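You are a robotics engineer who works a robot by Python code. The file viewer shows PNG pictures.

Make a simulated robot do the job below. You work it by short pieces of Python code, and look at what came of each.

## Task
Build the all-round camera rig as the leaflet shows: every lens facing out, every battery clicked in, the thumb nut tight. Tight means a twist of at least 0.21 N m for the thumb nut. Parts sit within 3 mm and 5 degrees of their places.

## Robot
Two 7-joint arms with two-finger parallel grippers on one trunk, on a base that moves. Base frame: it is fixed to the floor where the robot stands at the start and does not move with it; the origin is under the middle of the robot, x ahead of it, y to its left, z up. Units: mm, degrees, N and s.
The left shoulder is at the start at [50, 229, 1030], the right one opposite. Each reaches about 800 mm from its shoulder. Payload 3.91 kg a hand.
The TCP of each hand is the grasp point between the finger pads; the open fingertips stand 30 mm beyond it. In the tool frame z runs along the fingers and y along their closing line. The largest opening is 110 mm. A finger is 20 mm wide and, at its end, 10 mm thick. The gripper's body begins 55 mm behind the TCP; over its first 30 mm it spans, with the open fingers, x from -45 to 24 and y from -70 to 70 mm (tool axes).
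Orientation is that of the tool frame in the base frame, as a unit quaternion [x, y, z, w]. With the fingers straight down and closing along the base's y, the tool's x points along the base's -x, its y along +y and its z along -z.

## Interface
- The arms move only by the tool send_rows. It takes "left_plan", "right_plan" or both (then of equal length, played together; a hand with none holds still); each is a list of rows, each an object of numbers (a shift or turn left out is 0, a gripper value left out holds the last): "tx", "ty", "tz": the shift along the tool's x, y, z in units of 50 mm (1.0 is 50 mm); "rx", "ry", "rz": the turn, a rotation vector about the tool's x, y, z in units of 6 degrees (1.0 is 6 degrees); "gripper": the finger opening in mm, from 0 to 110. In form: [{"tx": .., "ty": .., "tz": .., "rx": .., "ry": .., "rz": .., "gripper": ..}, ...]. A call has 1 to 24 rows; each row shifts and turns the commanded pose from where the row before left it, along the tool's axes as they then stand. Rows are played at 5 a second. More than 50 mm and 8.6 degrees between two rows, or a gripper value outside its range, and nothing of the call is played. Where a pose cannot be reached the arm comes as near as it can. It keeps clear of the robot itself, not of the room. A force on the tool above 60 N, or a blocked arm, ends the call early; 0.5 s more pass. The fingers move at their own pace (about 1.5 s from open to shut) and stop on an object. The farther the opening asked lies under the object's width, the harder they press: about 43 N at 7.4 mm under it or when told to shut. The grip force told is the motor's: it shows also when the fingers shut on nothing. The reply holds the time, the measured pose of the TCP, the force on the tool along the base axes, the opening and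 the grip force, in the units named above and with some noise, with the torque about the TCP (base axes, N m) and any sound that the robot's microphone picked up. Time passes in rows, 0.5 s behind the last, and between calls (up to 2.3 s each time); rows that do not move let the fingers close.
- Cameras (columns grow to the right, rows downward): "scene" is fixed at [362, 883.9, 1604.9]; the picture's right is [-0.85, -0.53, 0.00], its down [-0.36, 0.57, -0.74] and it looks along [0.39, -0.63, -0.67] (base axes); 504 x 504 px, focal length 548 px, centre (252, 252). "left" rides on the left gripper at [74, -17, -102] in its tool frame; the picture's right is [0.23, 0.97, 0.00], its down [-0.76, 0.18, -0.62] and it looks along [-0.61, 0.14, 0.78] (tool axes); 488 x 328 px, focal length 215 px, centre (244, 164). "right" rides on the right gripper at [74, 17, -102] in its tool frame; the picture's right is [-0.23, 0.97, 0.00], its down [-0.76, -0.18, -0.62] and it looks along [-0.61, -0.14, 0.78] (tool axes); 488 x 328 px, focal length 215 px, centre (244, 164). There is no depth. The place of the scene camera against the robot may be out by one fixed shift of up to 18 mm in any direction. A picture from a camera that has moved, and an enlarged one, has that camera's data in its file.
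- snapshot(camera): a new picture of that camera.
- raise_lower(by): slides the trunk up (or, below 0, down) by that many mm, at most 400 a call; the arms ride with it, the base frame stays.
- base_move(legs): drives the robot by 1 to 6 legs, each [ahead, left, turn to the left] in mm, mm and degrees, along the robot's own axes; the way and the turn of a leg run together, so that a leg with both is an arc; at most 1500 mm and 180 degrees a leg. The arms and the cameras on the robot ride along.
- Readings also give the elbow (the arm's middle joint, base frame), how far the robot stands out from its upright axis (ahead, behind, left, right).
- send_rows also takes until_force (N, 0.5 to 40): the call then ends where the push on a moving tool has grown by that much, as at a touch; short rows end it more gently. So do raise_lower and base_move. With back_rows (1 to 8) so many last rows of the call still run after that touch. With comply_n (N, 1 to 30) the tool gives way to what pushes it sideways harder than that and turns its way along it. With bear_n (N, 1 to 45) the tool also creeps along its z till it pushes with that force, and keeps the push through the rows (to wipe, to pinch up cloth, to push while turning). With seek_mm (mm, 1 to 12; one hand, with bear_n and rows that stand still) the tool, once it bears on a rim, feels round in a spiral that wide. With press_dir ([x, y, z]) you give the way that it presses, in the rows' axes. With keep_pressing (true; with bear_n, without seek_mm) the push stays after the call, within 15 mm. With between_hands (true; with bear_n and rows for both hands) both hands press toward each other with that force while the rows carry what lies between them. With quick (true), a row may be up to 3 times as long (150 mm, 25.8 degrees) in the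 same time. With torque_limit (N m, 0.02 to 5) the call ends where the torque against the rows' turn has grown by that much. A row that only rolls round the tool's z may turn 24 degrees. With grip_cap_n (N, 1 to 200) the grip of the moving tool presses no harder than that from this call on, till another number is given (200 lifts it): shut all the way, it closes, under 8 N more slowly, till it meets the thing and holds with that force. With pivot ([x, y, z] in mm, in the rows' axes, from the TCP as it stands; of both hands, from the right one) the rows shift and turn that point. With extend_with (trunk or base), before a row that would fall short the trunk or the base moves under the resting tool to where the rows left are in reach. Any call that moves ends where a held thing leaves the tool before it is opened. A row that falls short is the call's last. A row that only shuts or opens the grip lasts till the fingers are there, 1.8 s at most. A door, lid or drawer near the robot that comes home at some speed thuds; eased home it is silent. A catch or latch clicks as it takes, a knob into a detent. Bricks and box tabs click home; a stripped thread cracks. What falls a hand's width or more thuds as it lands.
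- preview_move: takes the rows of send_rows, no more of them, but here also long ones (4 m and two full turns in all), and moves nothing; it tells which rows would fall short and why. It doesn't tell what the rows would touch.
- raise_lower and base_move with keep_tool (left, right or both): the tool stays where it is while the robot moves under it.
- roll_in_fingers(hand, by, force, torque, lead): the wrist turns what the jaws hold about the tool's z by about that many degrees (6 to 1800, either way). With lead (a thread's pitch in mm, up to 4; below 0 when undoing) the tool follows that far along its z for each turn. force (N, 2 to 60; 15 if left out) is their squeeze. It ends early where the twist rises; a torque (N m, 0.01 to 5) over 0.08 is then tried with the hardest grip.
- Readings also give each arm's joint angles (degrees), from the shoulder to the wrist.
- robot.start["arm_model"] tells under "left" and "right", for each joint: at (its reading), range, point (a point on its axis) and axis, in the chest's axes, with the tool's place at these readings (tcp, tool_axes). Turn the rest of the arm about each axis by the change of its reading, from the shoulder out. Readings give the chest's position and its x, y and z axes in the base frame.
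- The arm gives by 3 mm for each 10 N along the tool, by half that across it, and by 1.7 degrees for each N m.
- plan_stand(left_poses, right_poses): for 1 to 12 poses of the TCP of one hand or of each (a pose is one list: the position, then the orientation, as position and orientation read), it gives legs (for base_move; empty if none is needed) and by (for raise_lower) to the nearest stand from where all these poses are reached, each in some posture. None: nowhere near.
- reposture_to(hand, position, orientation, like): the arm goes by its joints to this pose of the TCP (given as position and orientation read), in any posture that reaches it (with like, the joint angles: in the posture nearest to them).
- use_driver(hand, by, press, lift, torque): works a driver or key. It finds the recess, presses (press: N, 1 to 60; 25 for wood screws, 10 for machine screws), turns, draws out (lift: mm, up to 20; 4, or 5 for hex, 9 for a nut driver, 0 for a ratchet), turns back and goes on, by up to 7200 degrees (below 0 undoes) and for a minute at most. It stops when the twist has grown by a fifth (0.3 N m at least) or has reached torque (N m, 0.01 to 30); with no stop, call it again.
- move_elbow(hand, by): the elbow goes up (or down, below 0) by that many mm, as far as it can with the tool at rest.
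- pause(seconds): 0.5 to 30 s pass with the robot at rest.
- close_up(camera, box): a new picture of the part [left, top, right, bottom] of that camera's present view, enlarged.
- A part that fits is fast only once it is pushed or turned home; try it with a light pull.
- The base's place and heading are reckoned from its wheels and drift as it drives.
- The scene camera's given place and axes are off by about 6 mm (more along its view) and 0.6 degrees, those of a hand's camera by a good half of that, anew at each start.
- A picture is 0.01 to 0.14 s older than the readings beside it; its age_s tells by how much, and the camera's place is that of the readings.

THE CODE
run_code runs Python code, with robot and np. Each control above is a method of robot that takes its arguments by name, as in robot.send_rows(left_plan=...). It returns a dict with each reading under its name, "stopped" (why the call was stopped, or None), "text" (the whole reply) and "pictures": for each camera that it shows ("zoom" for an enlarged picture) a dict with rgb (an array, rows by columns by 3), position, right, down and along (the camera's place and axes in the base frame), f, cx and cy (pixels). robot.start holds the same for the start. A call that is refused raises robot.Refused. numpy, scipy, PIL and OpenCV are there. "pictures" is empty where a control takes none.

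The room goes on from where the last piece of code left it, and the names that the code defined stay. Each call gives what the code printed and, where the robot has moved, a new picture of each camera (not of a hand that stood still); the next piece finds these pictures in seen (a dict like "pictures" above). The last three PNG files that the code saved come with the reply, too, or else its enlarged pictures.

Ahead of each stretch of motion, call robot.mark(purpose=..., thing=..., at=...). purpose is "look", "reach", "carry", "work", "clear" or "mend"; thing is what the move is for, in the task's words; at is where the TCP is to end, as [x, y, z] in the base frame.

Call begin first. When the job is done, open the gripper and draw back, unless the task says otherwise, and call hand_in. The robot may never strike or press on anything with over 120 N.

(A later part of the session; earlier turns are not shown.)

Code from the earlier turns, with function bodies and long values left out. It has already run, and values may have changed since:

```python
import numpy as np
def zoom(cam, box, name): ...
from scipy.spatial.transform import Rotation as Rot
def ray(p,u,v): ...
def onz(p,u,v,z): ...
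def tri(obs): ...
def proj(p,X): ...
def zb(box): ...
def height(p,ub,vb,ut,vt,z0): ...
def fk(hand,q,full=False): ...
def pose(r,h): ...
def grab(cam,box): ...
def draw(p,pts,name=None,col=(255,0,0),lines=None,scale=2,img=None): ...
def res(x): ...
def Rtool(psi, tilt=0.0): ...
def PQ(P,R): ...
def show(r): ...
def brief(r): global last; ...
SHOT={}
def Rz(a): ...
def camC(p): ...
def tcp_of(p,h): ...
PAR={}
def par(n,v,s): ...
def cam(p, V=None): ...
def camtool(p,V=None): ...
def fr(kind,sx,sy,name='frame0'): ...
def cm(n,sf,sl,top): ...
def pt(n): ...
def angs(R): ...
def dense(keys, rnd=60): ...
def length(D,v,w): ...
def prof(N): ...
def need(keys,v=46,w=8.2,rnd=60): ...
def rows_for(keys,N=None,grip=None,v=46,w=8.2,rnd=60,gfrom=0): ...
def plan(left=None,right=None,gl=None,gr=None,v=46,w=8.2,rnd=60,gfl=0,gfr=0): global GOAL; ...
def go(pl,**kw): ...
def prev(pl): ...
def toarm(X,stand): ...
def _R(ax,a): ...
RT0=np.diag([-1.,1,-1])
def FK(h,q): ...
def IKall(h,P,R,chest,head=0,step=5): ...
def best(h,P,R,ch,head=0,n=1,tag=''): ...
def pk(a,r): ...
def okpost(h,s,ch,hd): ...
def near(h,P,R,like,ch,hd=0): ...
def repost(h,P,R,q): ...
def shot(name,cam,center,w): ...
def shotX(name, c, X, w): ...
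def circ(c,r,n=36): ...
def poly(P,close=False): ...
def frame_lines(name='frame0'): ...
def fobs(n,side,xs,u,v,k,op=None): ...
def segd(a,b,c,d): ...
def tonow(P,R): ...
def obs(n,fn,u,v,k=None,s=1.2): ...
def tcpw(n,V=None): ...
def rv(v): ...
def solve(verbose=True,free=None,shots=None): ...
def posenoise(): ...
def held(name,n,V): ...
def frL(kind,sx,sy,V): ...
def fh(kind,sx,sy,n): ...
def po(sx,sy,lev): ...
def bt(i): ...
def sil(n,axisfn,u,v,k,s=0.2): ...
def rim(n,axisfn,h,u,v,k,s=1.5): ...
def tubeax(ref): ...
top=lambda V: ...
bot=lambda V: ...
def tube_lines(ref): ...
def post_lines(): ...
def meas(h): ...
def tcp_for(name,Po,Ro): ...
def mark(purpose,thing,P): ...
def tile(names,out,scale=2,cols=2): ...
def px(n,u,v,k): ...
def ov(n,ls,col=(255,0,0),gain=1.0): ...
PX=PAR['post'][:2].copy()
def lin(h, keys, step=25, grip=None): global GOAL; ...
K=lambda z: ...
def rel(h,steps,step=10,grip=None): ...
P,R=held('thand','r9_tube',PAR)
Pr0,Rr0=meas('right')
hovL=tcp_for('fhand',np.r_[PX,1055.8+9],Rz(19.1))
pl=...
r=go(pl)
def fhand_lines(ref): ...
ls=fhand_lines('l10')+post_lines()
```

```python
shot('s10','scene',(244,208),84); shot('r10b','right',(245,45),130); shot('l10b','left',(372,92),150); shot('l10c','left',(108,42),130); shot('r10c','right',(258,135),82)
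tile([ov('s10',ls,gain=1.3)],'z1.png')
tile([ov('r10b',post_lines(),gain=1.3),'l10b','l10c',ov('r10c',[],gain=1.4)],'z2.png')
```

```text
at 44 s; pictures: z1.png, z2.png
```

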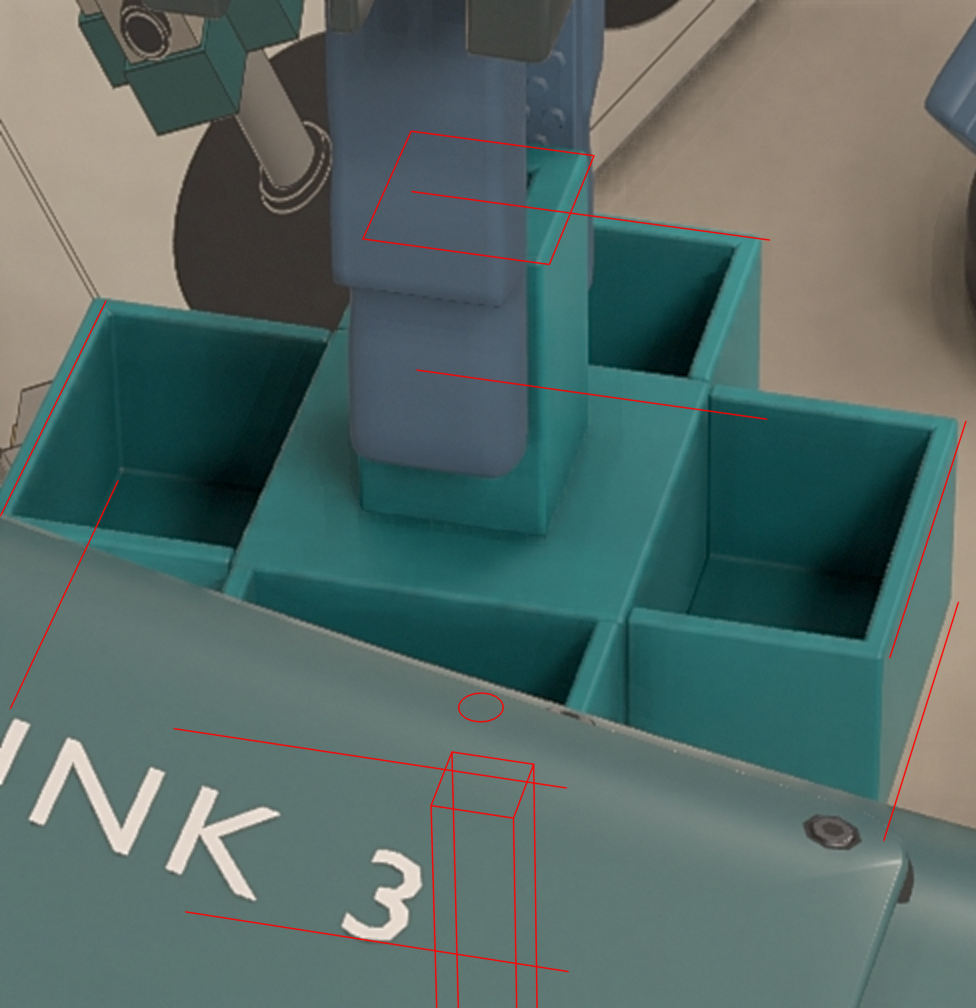

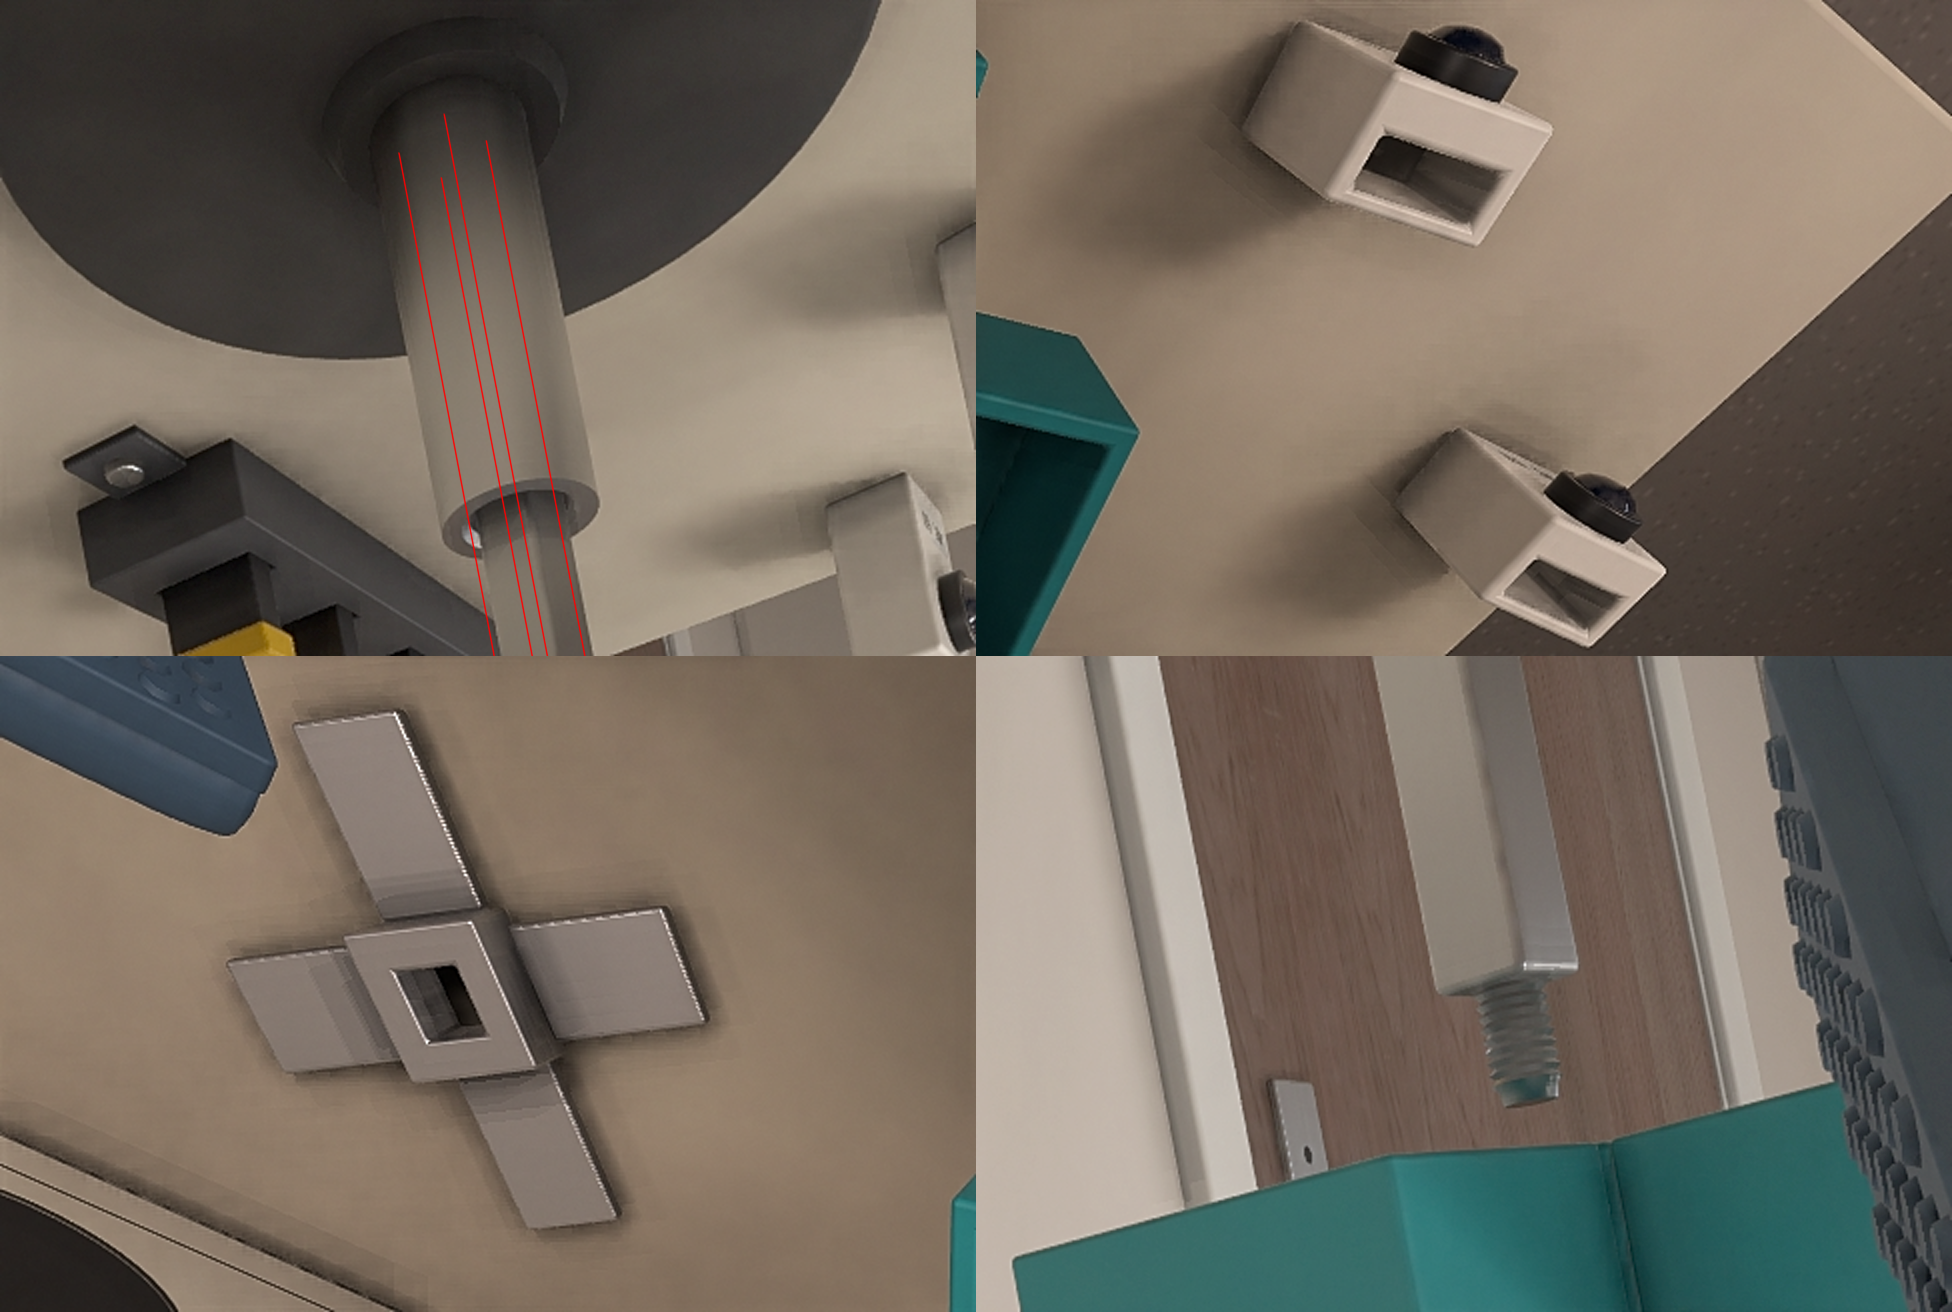

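```python
for kind,sx,sy,u,v in [('X',1,-1,96,297),('Y',-1,-1,762,237),('X',-1,-1,958,419),('X',-1,1,882,657),('col',-1,-1,588,154),('col',-1,1,542,263),('colb',-1,1,546,535),('colb',1,1,361,510)]: obs('s10',fh(kind,sx,sy,'l10'),u,v,0,s=2)
for kind,sx,sy,u,v in [('Yb',1,-1,196,342),('Yb',-1,-1,404,285),('Y',1,-1,225,503),('Y',-1,-1,436,472)]: obs('r10',fh(kind,sx,sy,'l10'),u,v,0,s=1.5)
for kind,sx,sy,u,v in [('Yb',1,-1,1011,1259),('Yb',-1,-1,1393,1155)]: obs('r10c',fh(kind,sx,sy,'l10'),u,v,3,s=2)
for sx,sy,lev,u,v in [(1,-1,2,1437,993),(-1,-1,2,1524,967),(-1,1,2,1579,969),(0,0,3,1532,1102)]: obs('r10c',po(sx,sy,lev),u,v,3,s=1.5)
for n,sf,sl,tp_,u,v in [('C',1,1,1,1397,67),('C',1,-1,1,1556,126),('C',-1,-1,1,1477,248),('C',-1,1,1,1329,200),('C',1,1,0,1298,20),('C',-1,1,0,1240,130),('D',1,1,1,1559,514),('D',1,-1,1,1668,571),('D',-1,-1,1,1588,648),('D',-1,1,1,1484,597),('D',1,1,0,1458,428),('D',-1,1,0,1394,501)]: obs('l10b',cm(n,sf,sl,tp_),u,v,1,s=2)
obs('l10c',pt('hub'),439,1004,2,1.5); obs('l10',pt('nut'),1435,614,1,1.5)
obs('r10b',lambda V:np.r_[V['post'][:2],V['pdim'][1]+V['tdim'][1]],521,519,0,s=3)
posenoise(); solve(['post','pdim','e_right_44.5','e_left_44.5','fhand','s2','m_right','m_left'])
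P,R=held('fhand','l10',PAR); PX=PAR['post'][:2].copy(); print(P-np.r_[PX,PAR['pdim'][3]],R[:,2],np.degrees(np.arctan2(R[1,0],R[0,0])))
```

```text
m_left [ 4.07 -0.21 -5.6  -0.06 -0.15 -0.21] +- [0.39 0.28 0.55 0.07 0.09 0.09]
m_right [-3.61  0.83  3.12  0.06 -0.02  0.4 ] +- [0.39 0.34 0.54 0.1  0.1  0.09]
s2 [-1.16  4.   -0.02] +- [2.2  2.15 0.27]
fhand [ 0.38 -0.03 76.39 -0.01  0.3  -0.04] +- [0.33 0.18 0.52 0.12 0.14 0.12]
post [733.31 337.76  18.67] +- [2.21 1.39 0.94]
pdim [   5.54  888.04 1042.79 1056.03] +- [0.07 0.67 0.46 0.48]
e_right_44.5 [ 0.85  0.03 -0.13  0.01 -0.02 -0.02] +- [0.49 0.62 0.43 0.11 0.11 0.11]
e_left_44.5 [-0.21  0.65  0.76  0.06 -0.07  0.  ] +- [0.42 0.43 0.36 0.08 0.08 0.09]
rms s_frame:0.7/1.7 r1_frame:0.6/1.6 l1_frame:0.5/1.7 s_AB:0.6/1.1 s_CD:0.9/2.1 r0_AB:0.5/0.9 l1_cross:0.4/0.9 l1_A:0.4/0.8 l1_CD:0.4/0.9 s_tube:0.2/0.3 r1_tube:0.3/0.3 s_post:0.3/0.4 r2_tube:0.1/0.1 l2_frame:0.3/0.9 l2_AB:0.3/0.7 l3_frame:0.4/1.0 l6_frame:0.8/2.0 r6_frame:0.5/1.0 s6_frame:0.5/1.1 s7_frame:0.4/0.8 s7_post:0.7/1.5 r7_post:0.7/1.3 r6_post:0.4/0.6 l6_post:0.5/1.7 l1_post:0.5/1.3 l1_bat:0.3/0.8 l7_nut:0.5/1.0 s_bat:0.2/0.4 l7_D:0.5/1.0 r8_tube:0.4/0.7 s10:0.4/1.0 r10:0.3/0.6 r10c:0.5/1.2 l10b:0.5/1.1 l10c:0.4/0.5 l10:1.6/2.2 r10b:0.7/0.9 s7_tube:0.4/0.7 r7_tube:0.5/1.1 s8_tube:0.4/0.8 fingers:0.5/0.9
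[-0.05 -0.04  9.09] [ 0. -0.  1.] 18.98222593518202
at 44 s; pictures: none, as the robot has not moved
```

```python
print(np.round(R[:,2]*57.3,2))
K=lambda z: tcp_for('fhand',np.r_[PX,z],Rz(19.1))
mark('carry','frame',K(958)[0])
r=go(lin('left',[K(1055),K(954)],step=8),until_force=5)
shotX('r11','right',np.r_[PX,995],220)
P,R=held('fhand','l10',PAR)
Pn,Rn=meas('left'); print('frame bottom',Pn+Rn@PAR['fhand'][:3])
tile([ov('r11',post_lines(),gain=1.3)],'z1.png')
```

```text
[ 0.06 -0.21 57.3 ]
t 49.7 stopped: stopped in row 15 (left hand): the force on the tool changed by as much as was asked; the commanded pose now lies on the row's line, as far along as the tool got
  left [733.9, 333.4, 1034.7] F [-1.0, 1.2, 0.3] T [0.01, 0.02, -0.02] op 23.7 ff 42.7 q [94.5, 31.5, -96.3, 113.1, 91.7, -84.9, 109.8]
  right [702.7, 179.7, 1078.5] F [0.2, 0.0, -0.5] T [0.0, 0.03, -0.03] op 56.0 ff 0.1 q [56.2, 53.4, -56.8, 123.1, 97.3, -58.8, -26.9]
   {"left joints allow a turn about the tool's z of": [280.0, -60.0], 'robot x, y, heading': [334.9, 317.9, -9.6], 'chest position': [336.8, 317.5, 1231.2], 'stopped in row 15 (left hand)': "the force on the tool changed by as much as was asked; the commanded pose now lies on the row's line, as far along as the tool got"} {}
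  err left [ 0.3  -0.25  3.95] [-0.04 -0.04 -0.25] angs [18.81  0.32 -0.06]
frame bottom [733.66 337.45 957.95]
at 50 s; pictures: scene, left, z1.png
```

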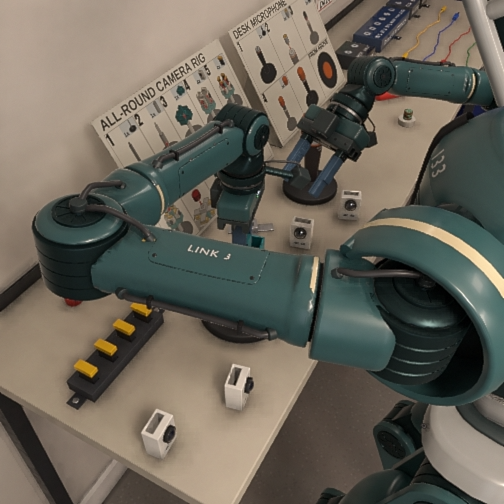

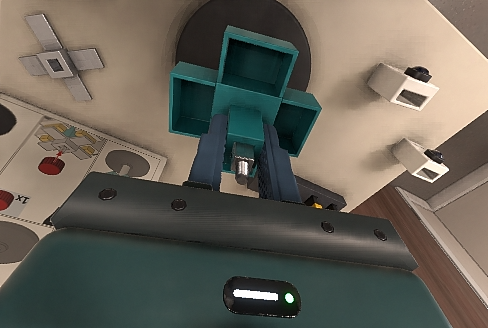

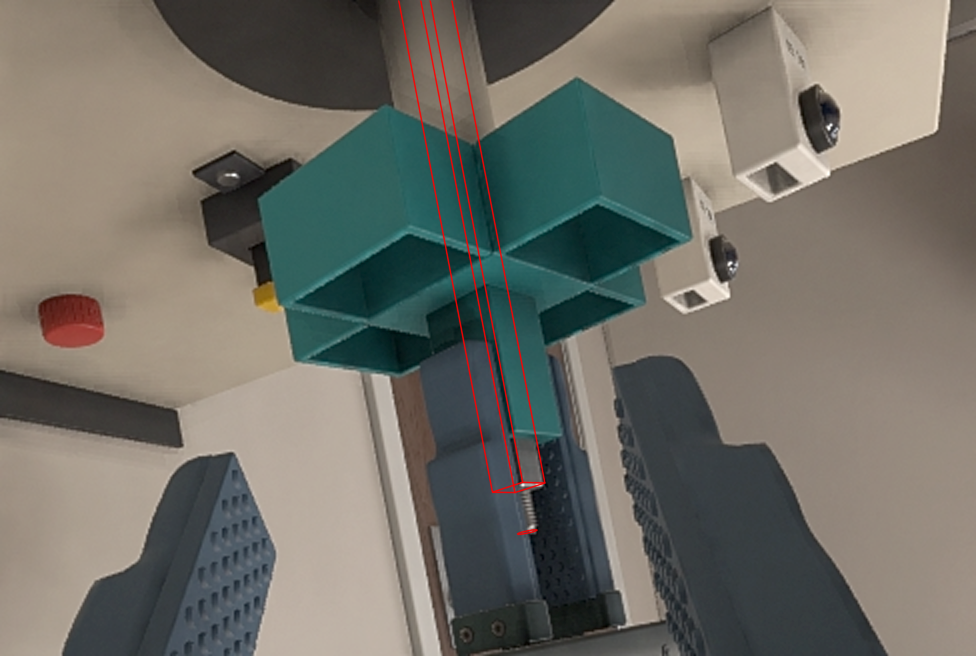

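```python
# pocket sizes from the in-hand picture
c=camtool(SHOT['l6_frame']); g=PAR['fhand']; Ro=rv(g[3:])@RT0
def infr(u,v,z):
    o,d=ray(c,*px('l6_frame',u,v,3)); o=Ro.T@(o-g[:3]); d=Ro.T@d; return o+d*(z-o[2])/d[2]
print([infr(*q,29.4) for q in [(1392,713),(1665,784),(1163,887),(1157,1102),(1765,1025),(1673,1208),(1610,969),(1361,912)]])
for z in (2,3,4): print(z,infr(1373,866,z),infr(1592,914,z),infr(1187,1042,z))
Pl0,Rl0=meas('left'); Pr0,Rr0=meas('right')
mark('clear','frame',Pl0+[0,0,70])
last=robot.send_rows(left_plan=[dict(gripper=44)])
def campose(n,dz=0,flip=False):
    x,y,w=PAR['cam'+n]; return np.array([x,y,PAR['T'][0]+PAR['cdim'][2]+8+dz]),Rtool(w+(180 if flip else 0))
hB=campose('B',45); hD=campose('D',45,True)
pl=plan(left=[(Pl0+[0,0,85],Rl0),(hD[0]+[5,-15,110],hD[1]),hD],right=[(hB[0]+[0,0,60],Rtool(104,8)),hB],gl=58,gr=58,rnd=[30,70],v=42,gfl=3)
prev(pl)
```

```text
[array([-54.51, -22.04,  29.4 ]), array([-54.85,  20.63,  29.4 ]), array([-21.3 , -54.17,  29.4 ]), array([ 19.97, -54.08,  29.4 ]), array([-21.7 ,  52.91,  29.4 ]), array([20.73, 52.01, 29.4 ]), array([-25.12,  22.08,  29.4 ]), array([-24.81, -21.76,  29.4 ])]
2 [-24.35 -21.73   2.  ] [-25.37  21.92   2.  ] [ 20.93 -54.67   2.  ]
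3 [-24.65 -21.71   3.  ] [-25.67  21.7    3.  ] [ 20.39 -54.47   3.  ]
4 [-24.95 -21.69   4.  ] [-25.96  21.48   4.  ] [ 19.84 -54.26   4.  ]
13 rows: every row is in reach
at 50 s; pictures: scene, left
```

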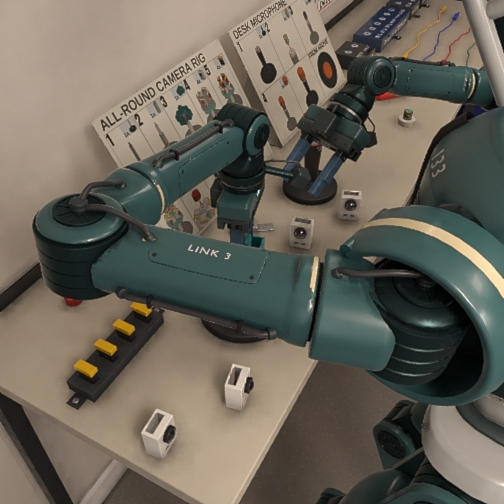

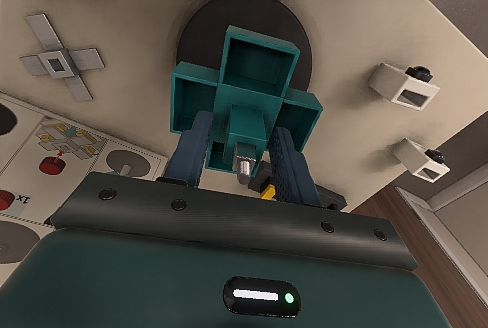

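```python
mark('reach','cameras',campose('B')[0])
r=go(pl)
def cam_lines(P,R):
    a,b,h=PAR['cdim']; C=[(1,1),(-1,1),(-1,-1),(1,-1)]; g=lambda s,t,z:P+R@np.array([s*a,t*b,z])
    return poly([g(*c,h) for c in C],True)+poly([g(*c,0) for c in C],True)+[(g(*c,0),g(*c,h)) for c in C]
def camT(n): return np.r_[PAR['cam'+n][:2],PAR['T'][0]],Rz(PAR['cam'+n][2])
shotX('r12','right',camT('B')[0]+[0,0,35],150); shotX('l12','left',camT('D')[0]+[0,0,35],150)
shotX('s12','scene',np.r_[PX,1000],90)
par('frame1',[733.4,337.7,19,958],[2,2,3,2])
tile([ov('r12',cam_lines(*camT('B'))),ov('l12',cam_lines(*camT('D')))],'z1.png'); tile([ov('s12',frame_lines('frame1'))],'z2.png')
```

```text
t 53.3 stopped: None
  left [691.7, 616.2, 967.1] F [0.2, 0.2, 0.8] T [0.0, 0.01, 0.03] op 57.4 ff 0.1 q [82.5, 89.3, -98.8, 131.2, 79.1, -77.8, 61.5]
  right [731.6, 125.0, 969.9] F [-0.6, 0.3, -0.6] T [0.01, 0.01, 0.01] op 57.9 ff 0.0 q [71.0, 36.6, -80.1, 107.6, 74.9, -93.0, -48.1]
   {"left joints allow a turn about the tool's z of": [230.0, -110.0], "right joints allow a turn about the tool's z of": [230.0, -120.0], 'robot x, y, heading': [334.9, 317.9, -9.6], 'chest position': [336.9, 317.6, 1231.5]} {}
  err left [-2.66  0.87 -1.86] [-0.07 -0.03  0.38] angs [ 8.95  0.02 -0.07]
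  err right [ 0.49 -0.03 -0.13] [-0.08 -0.16  0.18] angs [107.79  -0.13  -0.13]
at 53 s; pictures: scene, right, left, z1.png, z2.png
```

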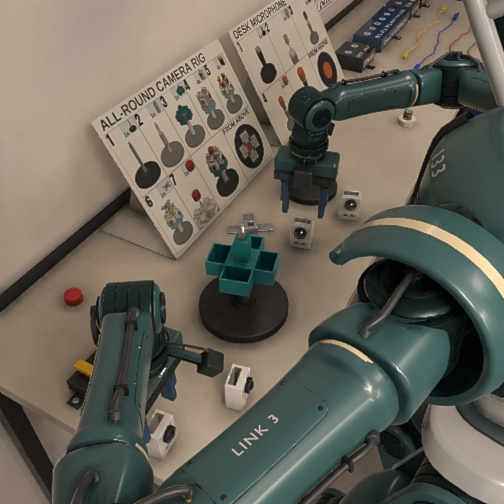

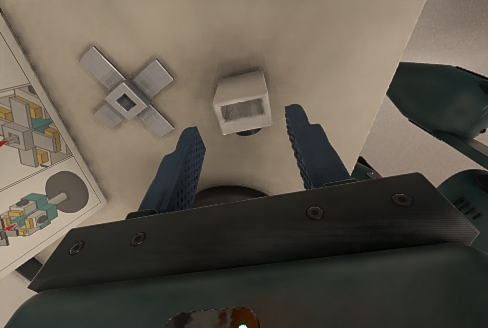

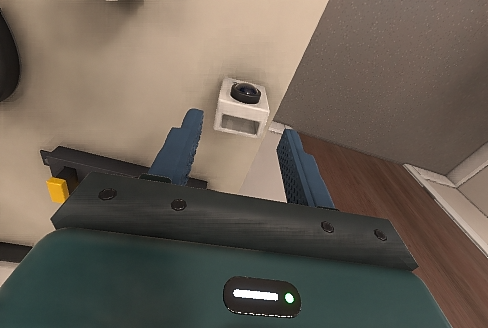

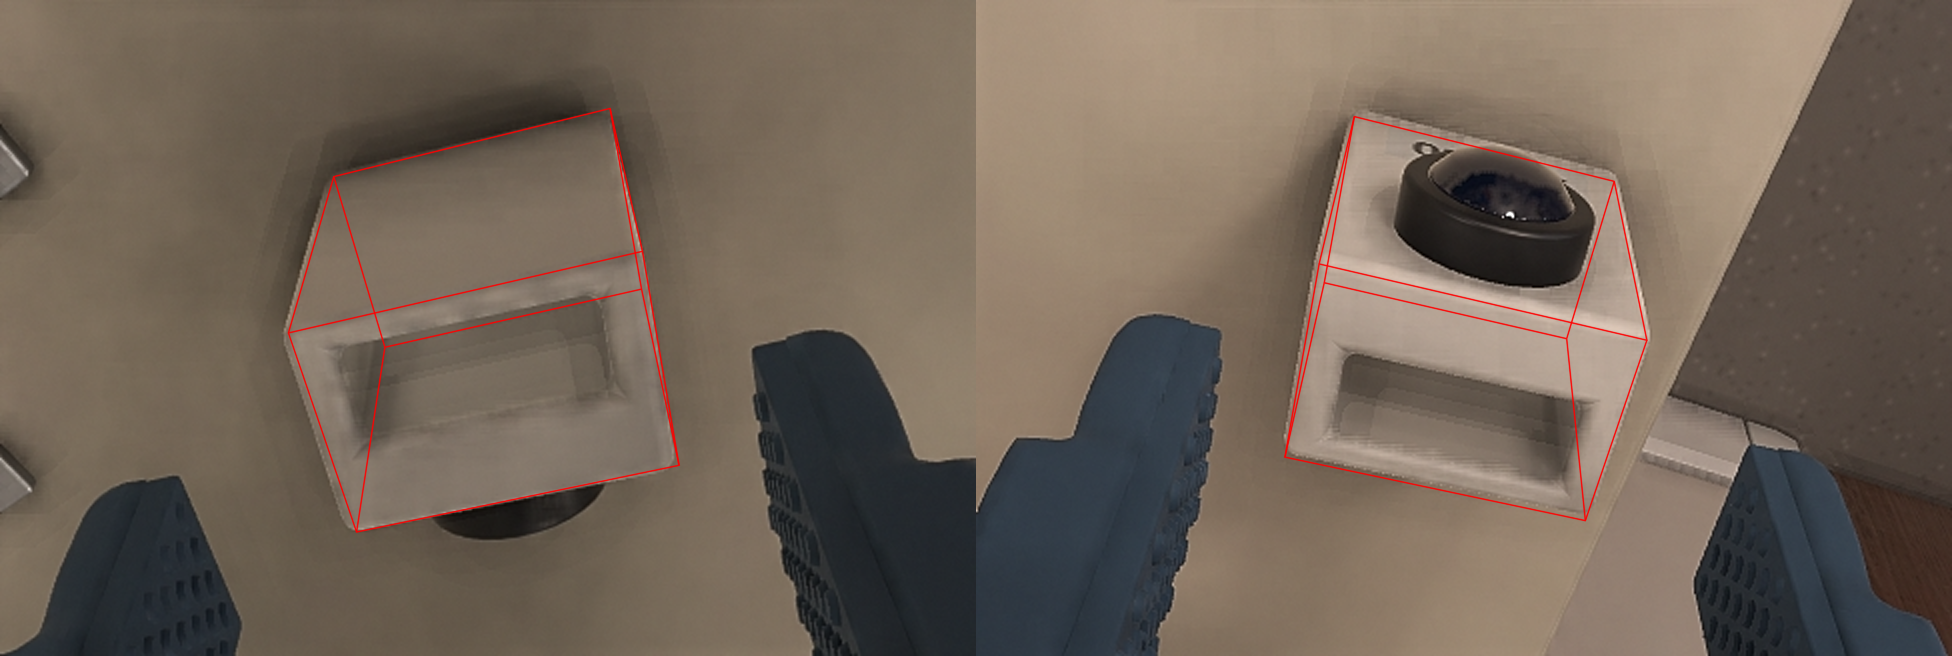

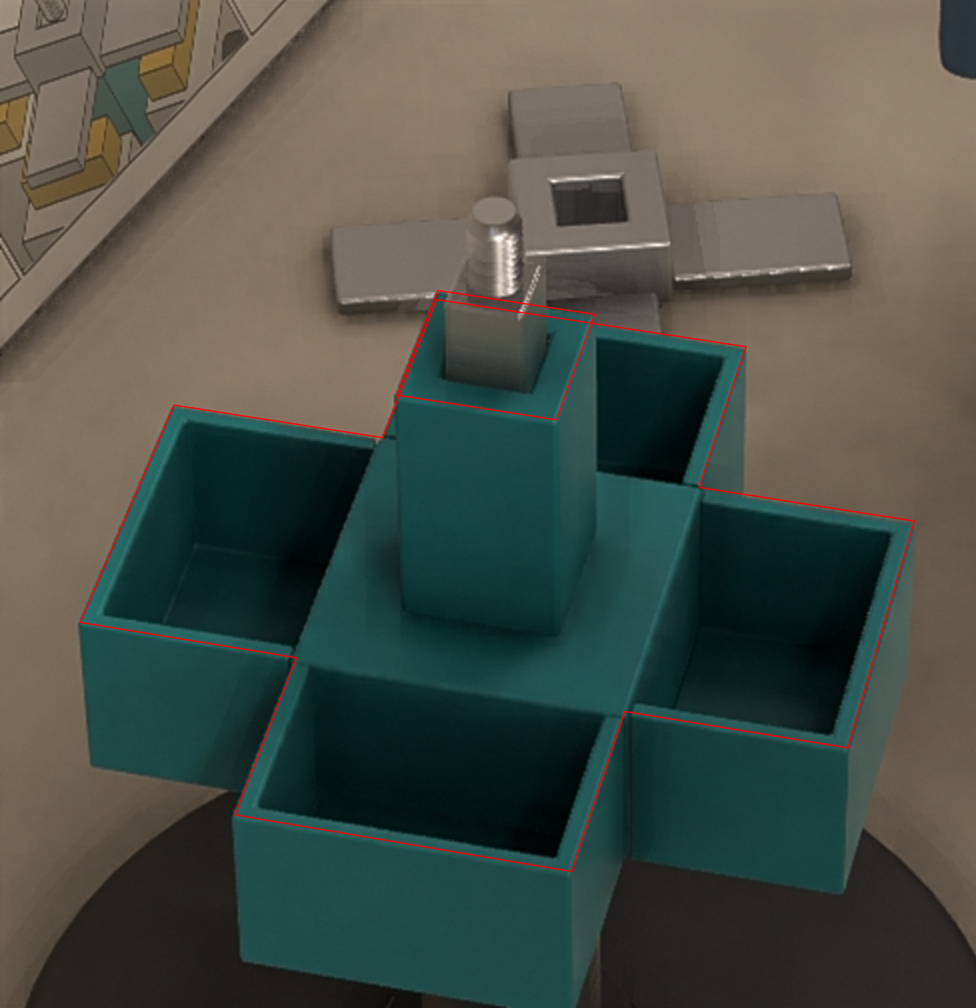

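```python
for kind,sx,sy,u,v in [('X',1,-1,173,405),('X',1,1,78,622),('Xb',1,1,90,766),('Y',1,1,232,814),('Yb',1,1,241,961),('Y',-1,1,571,871),('X',-1,1,848,747),('Xb',-1,1,844,893),('X',-1,-1,914,521),('Y',-1,-1,745,347),('col',-1,1,555,420),('col',1,1,396,397),('col',-1,-1,596,315)]: obs('s12',fr(kind,sx,sy,'frame1'),u,v,0,s=1.5)
solve(['frame1'],free=['frame1'],shots=['s12'])
gB=campose('B'); gD=campose('D',0,True)
mark('reach','cameras',gB[0])
r=go(plan(left=[(gD[0]+[0,0,22],gD[1]),gD],right=[(gB[0]+[0,0,22],gB[1]),gB],v=18,rnd=10))
r=brief(robot.send_rows(left_plan=[dict(gripper=32)],right_plan=[dict(gripper=32)]))
shot('r13','right',(240,120),150); shot('l13','left',(245,122),150)
tile([ov('r13',cam_lines(*camT('B'))),ov('l13',cam_lines(*camT('D')))],'z1.png')
```

```text
frame1 [733.04 338.39  18.97 958.58] +- [0.59 0.86 0.16 0.99]
rms s12:0.4/0.7
t 54.5 stopped: None
  left [692.7, 613.5, 924.7] F [1.1, 0.3, -0.3] T [-0.04, 0.0, -0.01] op 57.4 ff 0.1 q [77.1, 86.0, -102.1, 127.9, 73.4, -71.0, 62.8]
  right [730.4, 125.7, 923.1] F [-0.1, -0.8, -0.4] T [0.04, -0.03, 0.01] op 57.9 ff 0.1 q [66.5, 35.9, -82.7, 105.0, 69.9, -88.5, -48.7]
   {"left joints allow a turn about the tool's z of": [230.0, -110.0], "right joints allow a turn about the tool's z of": [240.0, -120.0], 'robot x, y, heading': [334.9, 317.9, -9.6], 'chest position': [336.9, 317.5, 1231.4]} {}
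  err left [-0.26 -1.49  0.07] [-0.22 -0.02 -0.13] angs [ 8.44 -0.01 -0.22]
  err right [-0.05  0.18 -1.37] [-0.06  0.04 -0.21] angs [107.4   -0.04   0.05]
t 55.3 stopped: None
  left [692.8, 613.6, 924.6] F [0.0, 0.4, 0.7] T [0.01, 0.01, -0.01] op 41.1 ff 36.4 q [77.1, 86.0, -102.1, 127.9, 73.4, -71.0, 62.8]
  right [730.3, 125.7, 923.2] F [0.3, 0.2, 0.5] T [0.04, 0.02, -0.01] op 41.1 ff 39.3 q [66.5, 35.9, -82.7, 105.0, 69.9, -88.5, -48.7]
   {"left joints allow a turn about the tool's z of": [230.0, -110.0], "right joints allow a turn about the tool's z of": [240.0, -120.0], 'robot x, y, heading': [334.9, 317.9, -9.6], 'chest position': [336.9, 317.5, 1231.4]} {'left_mean force': [0.16, 0.07, 0.07], 'right_mean force': [0.11, -0.09, 0.12]}
at 55 s; pictures: scene, right, left, z1.png
```

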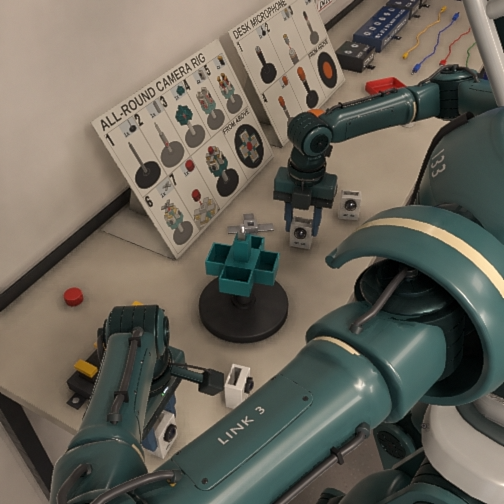

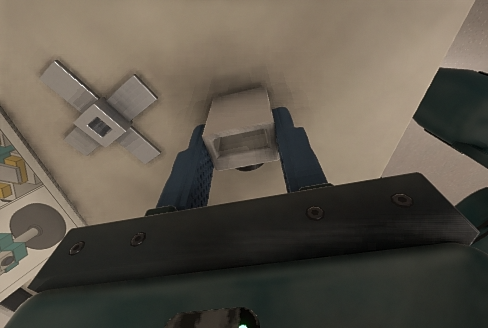

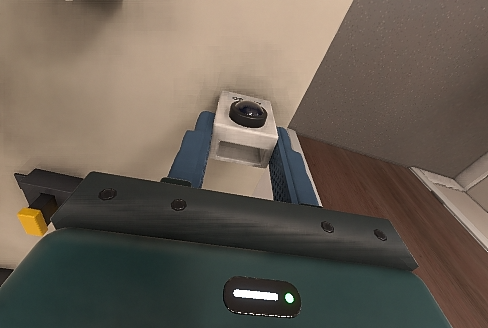

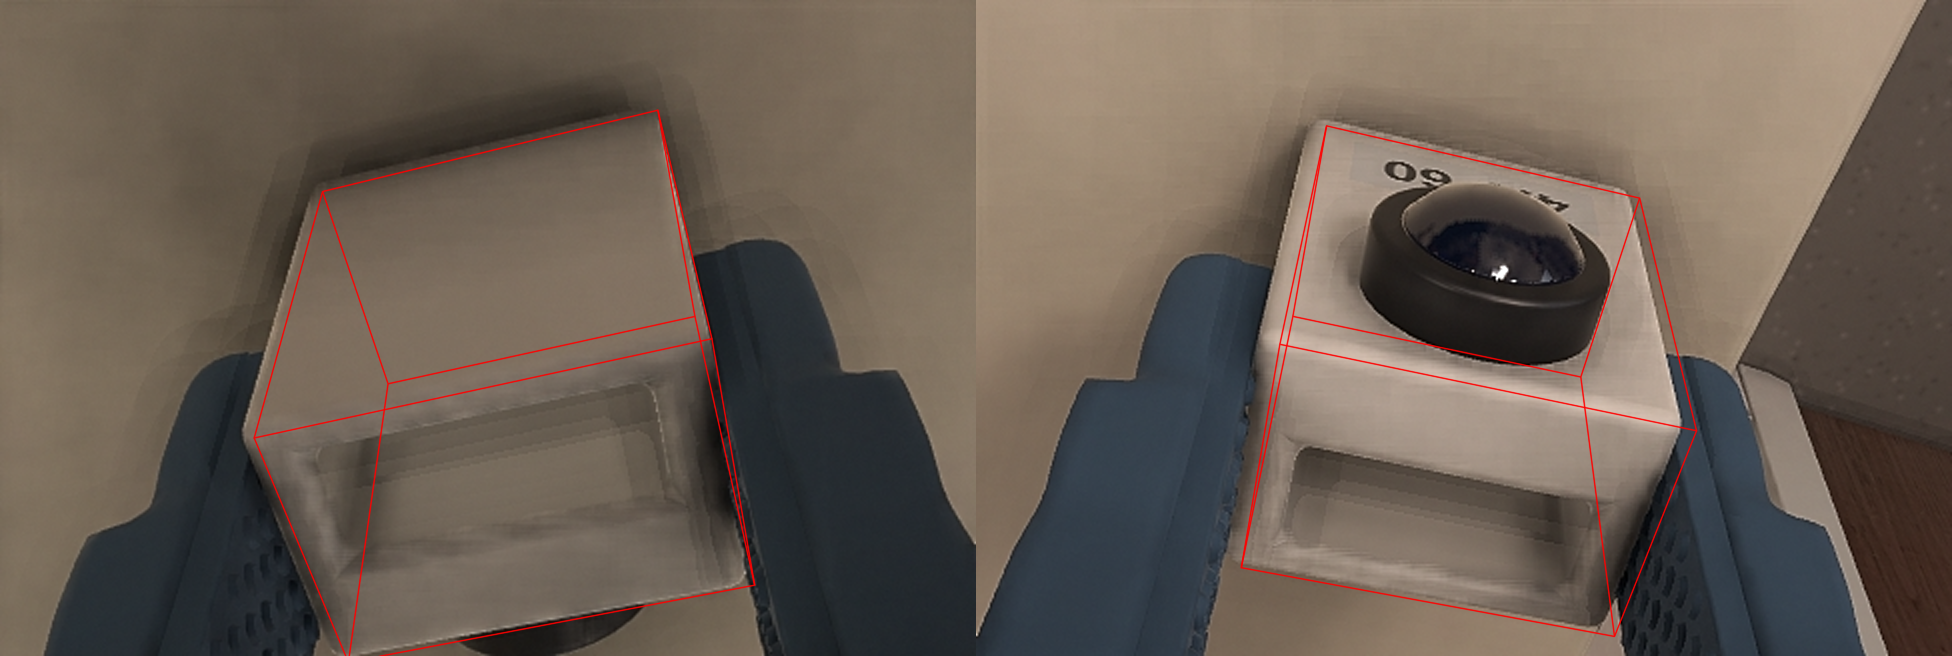

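```python
def ch_(name,ref,sf,sl,tp_):
    def fn(V):
        P,R=held(name,ref,V); d=V['cdim']; return P+R@np.array([sf*d[0],sl*d[1],tp_*d[2]])
    return fn
def held(name,n,V):
    P,R=tcpw(n,V); g=V[name]; return P+R@g[:3], R@rv(g[3:6])@RT0@Rz(g[6] if len(g)>6 else 0)
def tcp_for(name,Po,Ro):
    g=PAR[name]; R=Ro@(rv(g[3:6])@RT0@Rz(g[6] if len(g)>6 else 0)).T; return np.array(Po,float)-R@g[:3],R
def inhand_cam(name,n,k,picks,flip):
    z=meas(SHOT[n]['cam'])[0][2]-PAR['T'][0]
    par(name,[0,0,z,0,0,0,180 if flip else 0],[2,.25,.7,.3,.3,.3,1e-3])
    for sf,sl,tp_,u,v in picks: obs(n,ch_(name,n,sf,sl,tp_),u,v,k,s=3)
    solve([name],free=[name],shots=[n])
inhand_cam('hB','r13',0,[(-1,-1,0,318,184),(-1,1,0,660,110),(-1,-1,1,245,435),(-1,1,1,710,338),(1,1,1,747,583),(1,-1,1,338,655)],False)
inhand_cam('hD','l13',1,[(1,1,0,1317,119),(1,-1,0,1628,188),(1,1,1,1262,340),(1,-1,1,1681,424),(-1,-1,1,1602,630),(-1,1,1,1231,560)],True)
def pocket(k,dz,fn='frame1',rad=39.3):
    x,y,w,z=PAR[fn]; R=Rz(w+90*k); return np.array([x,y,z+dz])+R@np.array([rad,0,0]),R
hv=tcp_for('hB',*pocket(1,29.4+8)); P0_,R0_=meas('right')
mark('carry','camera',tcp_for('hB',*pocket(1,2.5))[0])
pl=plan(right=[(np.r_[P0_[:2]+[0,15],1148],R0_),(np.r_[hv[0][:2]+[0,3],1148],hv[1]),hv],rnd=[120,22],v=40)
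prev(pl); print(hv[0])
```

```text
hB [-0.02  0.16 62.84  0.04  0.01  0.14 -0.  ] +- [0.43 0.2  0.57 0.23 0.27 0.27 0.  ]
rms r13:0.5/1.2
hD [  0.51  -0.01  64.22  -0.03   0.08  -0.06 180.  ] +- [0.46 0.2  0.6  0.24 0.27 0.28 0.  ]
rms l13:0.4/0.6
15 rows: every row is in reach
[ 720.46  375.59 1058.82]
at 55 s; pictures: scene
```

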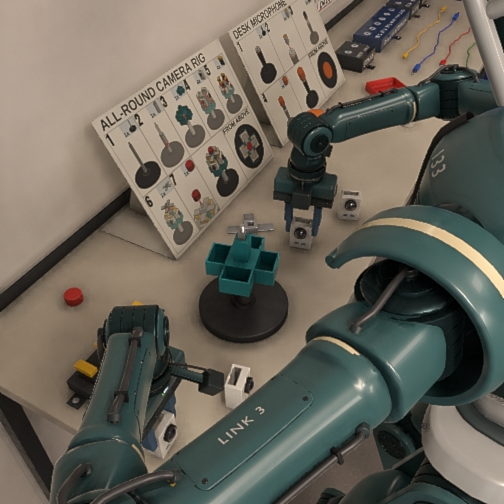

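```python
r=go(pl)
shotX('r14','right',np.r_[PX,1000]+Rz(109)@np.array([15,0,0]),260); shotX('s14','scene',hv[0]-[0,0,55],90)
ls=frame_lines('frame1')+cam_lines(*held('hB','r14',PAR))
tile([ov('s14',ls),ov('r14',ls,gain=1.3)],'z1.png')
```

```text
t 58.7 stopped: None
  left [692.8, 613.6, 924.6] F [0.2, 0.1, -0.2] T [0.02, -0.02, 0.01] op 41.1 ff 36.8 q [77.1, 85.9, -102.2, 127.9, 73.3, -70.9, 62.8]
  right [721.5, 371.3, 1061.5] F [0.3, -0.3, 0.1] T [-0.02, 0.04, -0.02] op 41.1 ff 39.1 q [91.5, -4.7, -87.9, 86.5, 91.4, -91.9, -27.1]
   {"right joints allow a turn about the tool's z of": [200.0, -140.0], 'robot x, y, heading': [334.9, 317.9, -9.6], 'chest position': [336.6, 318.1, 1230.9]} {}
  err right [-0.15 -0.41  2.91] [ 0.23 -0.03 -0.3 ] angs [108.81   0.22  -0.07]
at 59 s; pictures: scene, right, z1.png
```

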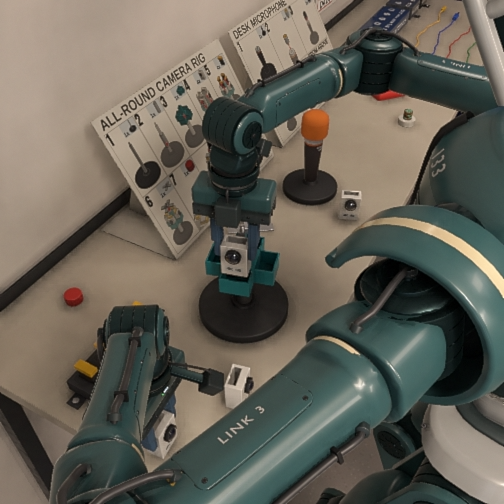

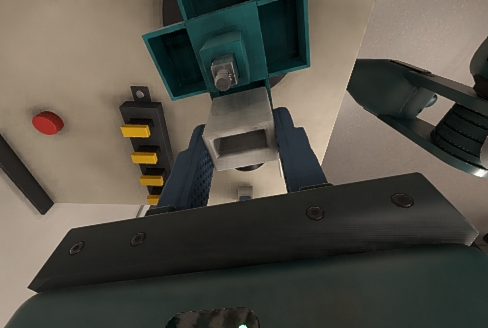

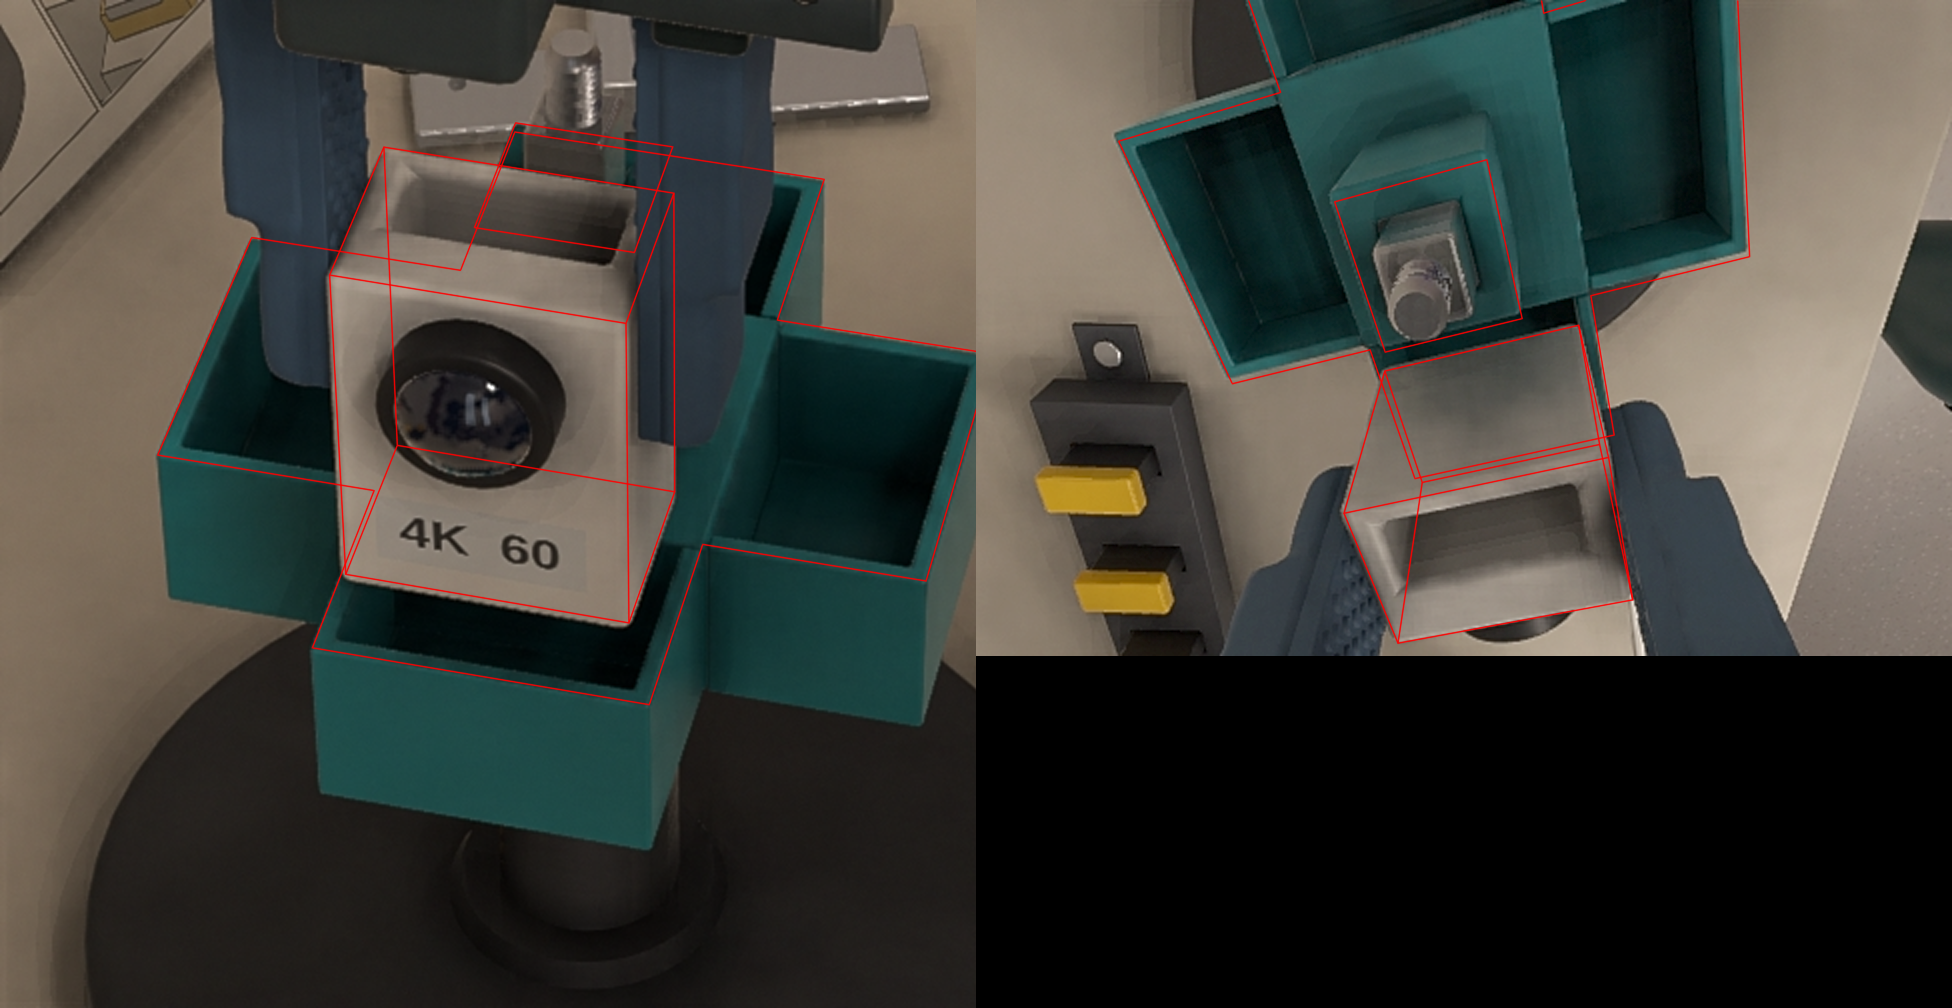

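```python
for kind,sx,sy,u,v in [('X',1,-1,1114,133),('X',1,1,1229,377),('X',-1,1,1747,252),('col',1,-1,1331,194),('col',-1,-1,1486,152),('col',-1,1,1521,314),('in',-1,1,1589,291)]: obs('r14',fr(kind,sx,sy,'frame1'),u,v,1,s=1.5)
obs('r14',po(0,0,3),1416,315,1,s=1.5); obs('r14',pt('nut'),*proj(cam(SHOT['r14']),PAR['nut']),s=1e4)
for sf,sl,tp_,u,v in [(1,-1,0,343,578),(1,1,0,628,629),(1,-1,1,327,277),(1,1,1,626,324),(-1,-1,1,383,149)]: obs('s14',ch_('hB','r14',sf,sl,tp_),u,v,0,s=2)
posenoise(); solve(['frame1','e_right_58.7','hB','m_right','s2'])
def offs(name,ref,tg):
    P,R=held(name,ref,PAR); print('offset in target axes',tg[1].T@(P-tg[0]),'rot',np.degrees(Rot.from_matrix(tg[1].T@R).as_rotvec()))
offs('hB','r14',pocket(1,29.4))
```

```text
m_right [-3.54  0.77  3.2   0.06 -0.06  0.38] +- [0.36 0.31 0.47 0.09 0.09 0.09]
s2 [-1.13  3.87  0.  ] +- [1.5  1.91 0.24]
frame1 [733.46 337.77  18.9  958.06] +- [1.47 1.14 0.27 0.53]
hB [-0.11  0.12 62.93  0.04 -0.06  0.16 -0.  ] +- [0.39 0.19 0.47 0.21 0.26 0.26 0.  ]
e_right_58.7 [-0.02  0.11 -0.26  0.04  0.01  0.02] +- [0.42 0.43 0.51 0.11 0.11 0.11]
rms s_frame:0.7/1.7 r1_frame:0.6/1.7 l1_frame:0.5/1.8 s_AB:0.6/1.1 s_CD:0.9/2.0 r0_AB:0.5/0.9 l1_cross:0.4/1.0 l1_A:0.4/0.7 l1_CD:0.4/1.0 s_tube:0.3/0.4 r1_tube:0.3/0.4 s_post:0.2/0.4 r2_tube:0.1/0.1 l2_frame:0.3/0.9 l2_AB:0.3/0.7 l3_frame:0.4/0.9 l6_frame:0.8/2.0 r6_frame:0.5/1.0 s6_frame:0.5/1.0 s7_frame:0.3/0.8 s7_post:0.7/1.5 r7_post:0.6/1.3 r6_post:0.3/0.6 l6_post:0.5/1.8 l1_post:0.5/1.4 l1_bat:0.3/0.8 l7_nut:0.5/0.9 s_bat:0.2/0.4 l7_D:0.5/1.1 r8_tube:0.4/0.7 s10:0.4/1.0 r10:0.3/0.6 r10c:0.5/1.2 l10b:0.5/1.1 l10c:0.3/0.4 l10:1.6/2.2 r10b:0.7/0.9 s12:0.4/0.8 r13:0.5/1.1 l13:0.4/0.6 r14:0.3/0.5 s14:0.3/0.7 s7_tube:0.4/0.7 r7_tube:0.5/1.1 s8_tube:0.4/0.8 fingers:0.5/1.0
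offset in target axes [ 0.79  0.37 11.32] rot [-0.11 -0.22 -0.18]
at 59 s; pictures: none, as the robot has not moved
```

```python
def insert(h,name,tg,depth,gain=0.6,force=6,over=3,step=8):
    # tg: object pose at the rim; goes down by depth (+over) under a force guard
    Pn,Rn=meas(h); P1,R1=tcp_for(name,*tg); e=(Pn-P1)*[1,1,0]*(1-gain)
    zm=max(P1[2]+3,Pn[2]-5) if Pn[2]>P1[2]+5 else Pn[2]-1
    r=go(lin(h,[(np.r_[P1[:2],zm]+e,R1),(P1+e-[0,0,depth+over],R1)],step=step),until_force=force)
    Pn,Rn=meas(h); print('object at',tg[1].T@(Pn+Rn@PAR[name][:3]-tg[0]))
    return r
mark('carry','camera',tcp_for('hB',*pocket(1,2.5))[0])
r=insert('right','hB',pocket(1,29.4),27)
shotX('s15','scene',hv[0]-[0,0,55],90)
tile([ov('s15',frame_lines('frame1')+cam_lines(*pocket(1,2.5)))],'z1.png')
```

```text
t 61.0 stopped: stopped in row 6 (right hand): the force on the tool changed by as much as was asked; the commanded pose now lies on the row's line, as far along as the tool got
  left [692.8, 613.5, 924.6] F [0.0, -0.4, -0.1] T [-0.01, 0.02, -0.01] op 41.1 ff 36.5 q [76.7, 85.6, -102.5, 127.5, 72.8, -70.3, 63.0]
  right [721.9, 372.0, 1025.1] F [0.4, -0.3, 1.4] T [-0.01, -0.04, 0.01] op 41.1 ff 39.1 q [88.0, -4.8, -91.6, 86.1, 88.4, -88.6, -27.9]
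   {"right joints allow a turn about the tool's z of": [200.0, -140.0], 'robot x, y, heading': [334.9, 317.9, -9.6], 'chest position': [337.4, 316.8, 1235.9], 'stopped in row 6 (right hand)': "the force on the tool changed by as much as was asked; the commanded pose now lies on the row's line, as far along as the tool got"} {}
  err right [-0.31  0.31  4.19] [-0.06  0.25  0.43] angs [109.49  -0.04   0.3 ]
object at [  0.63   0.68 -25.81]
at 61 s; pictures: scene, right, z1.png
```

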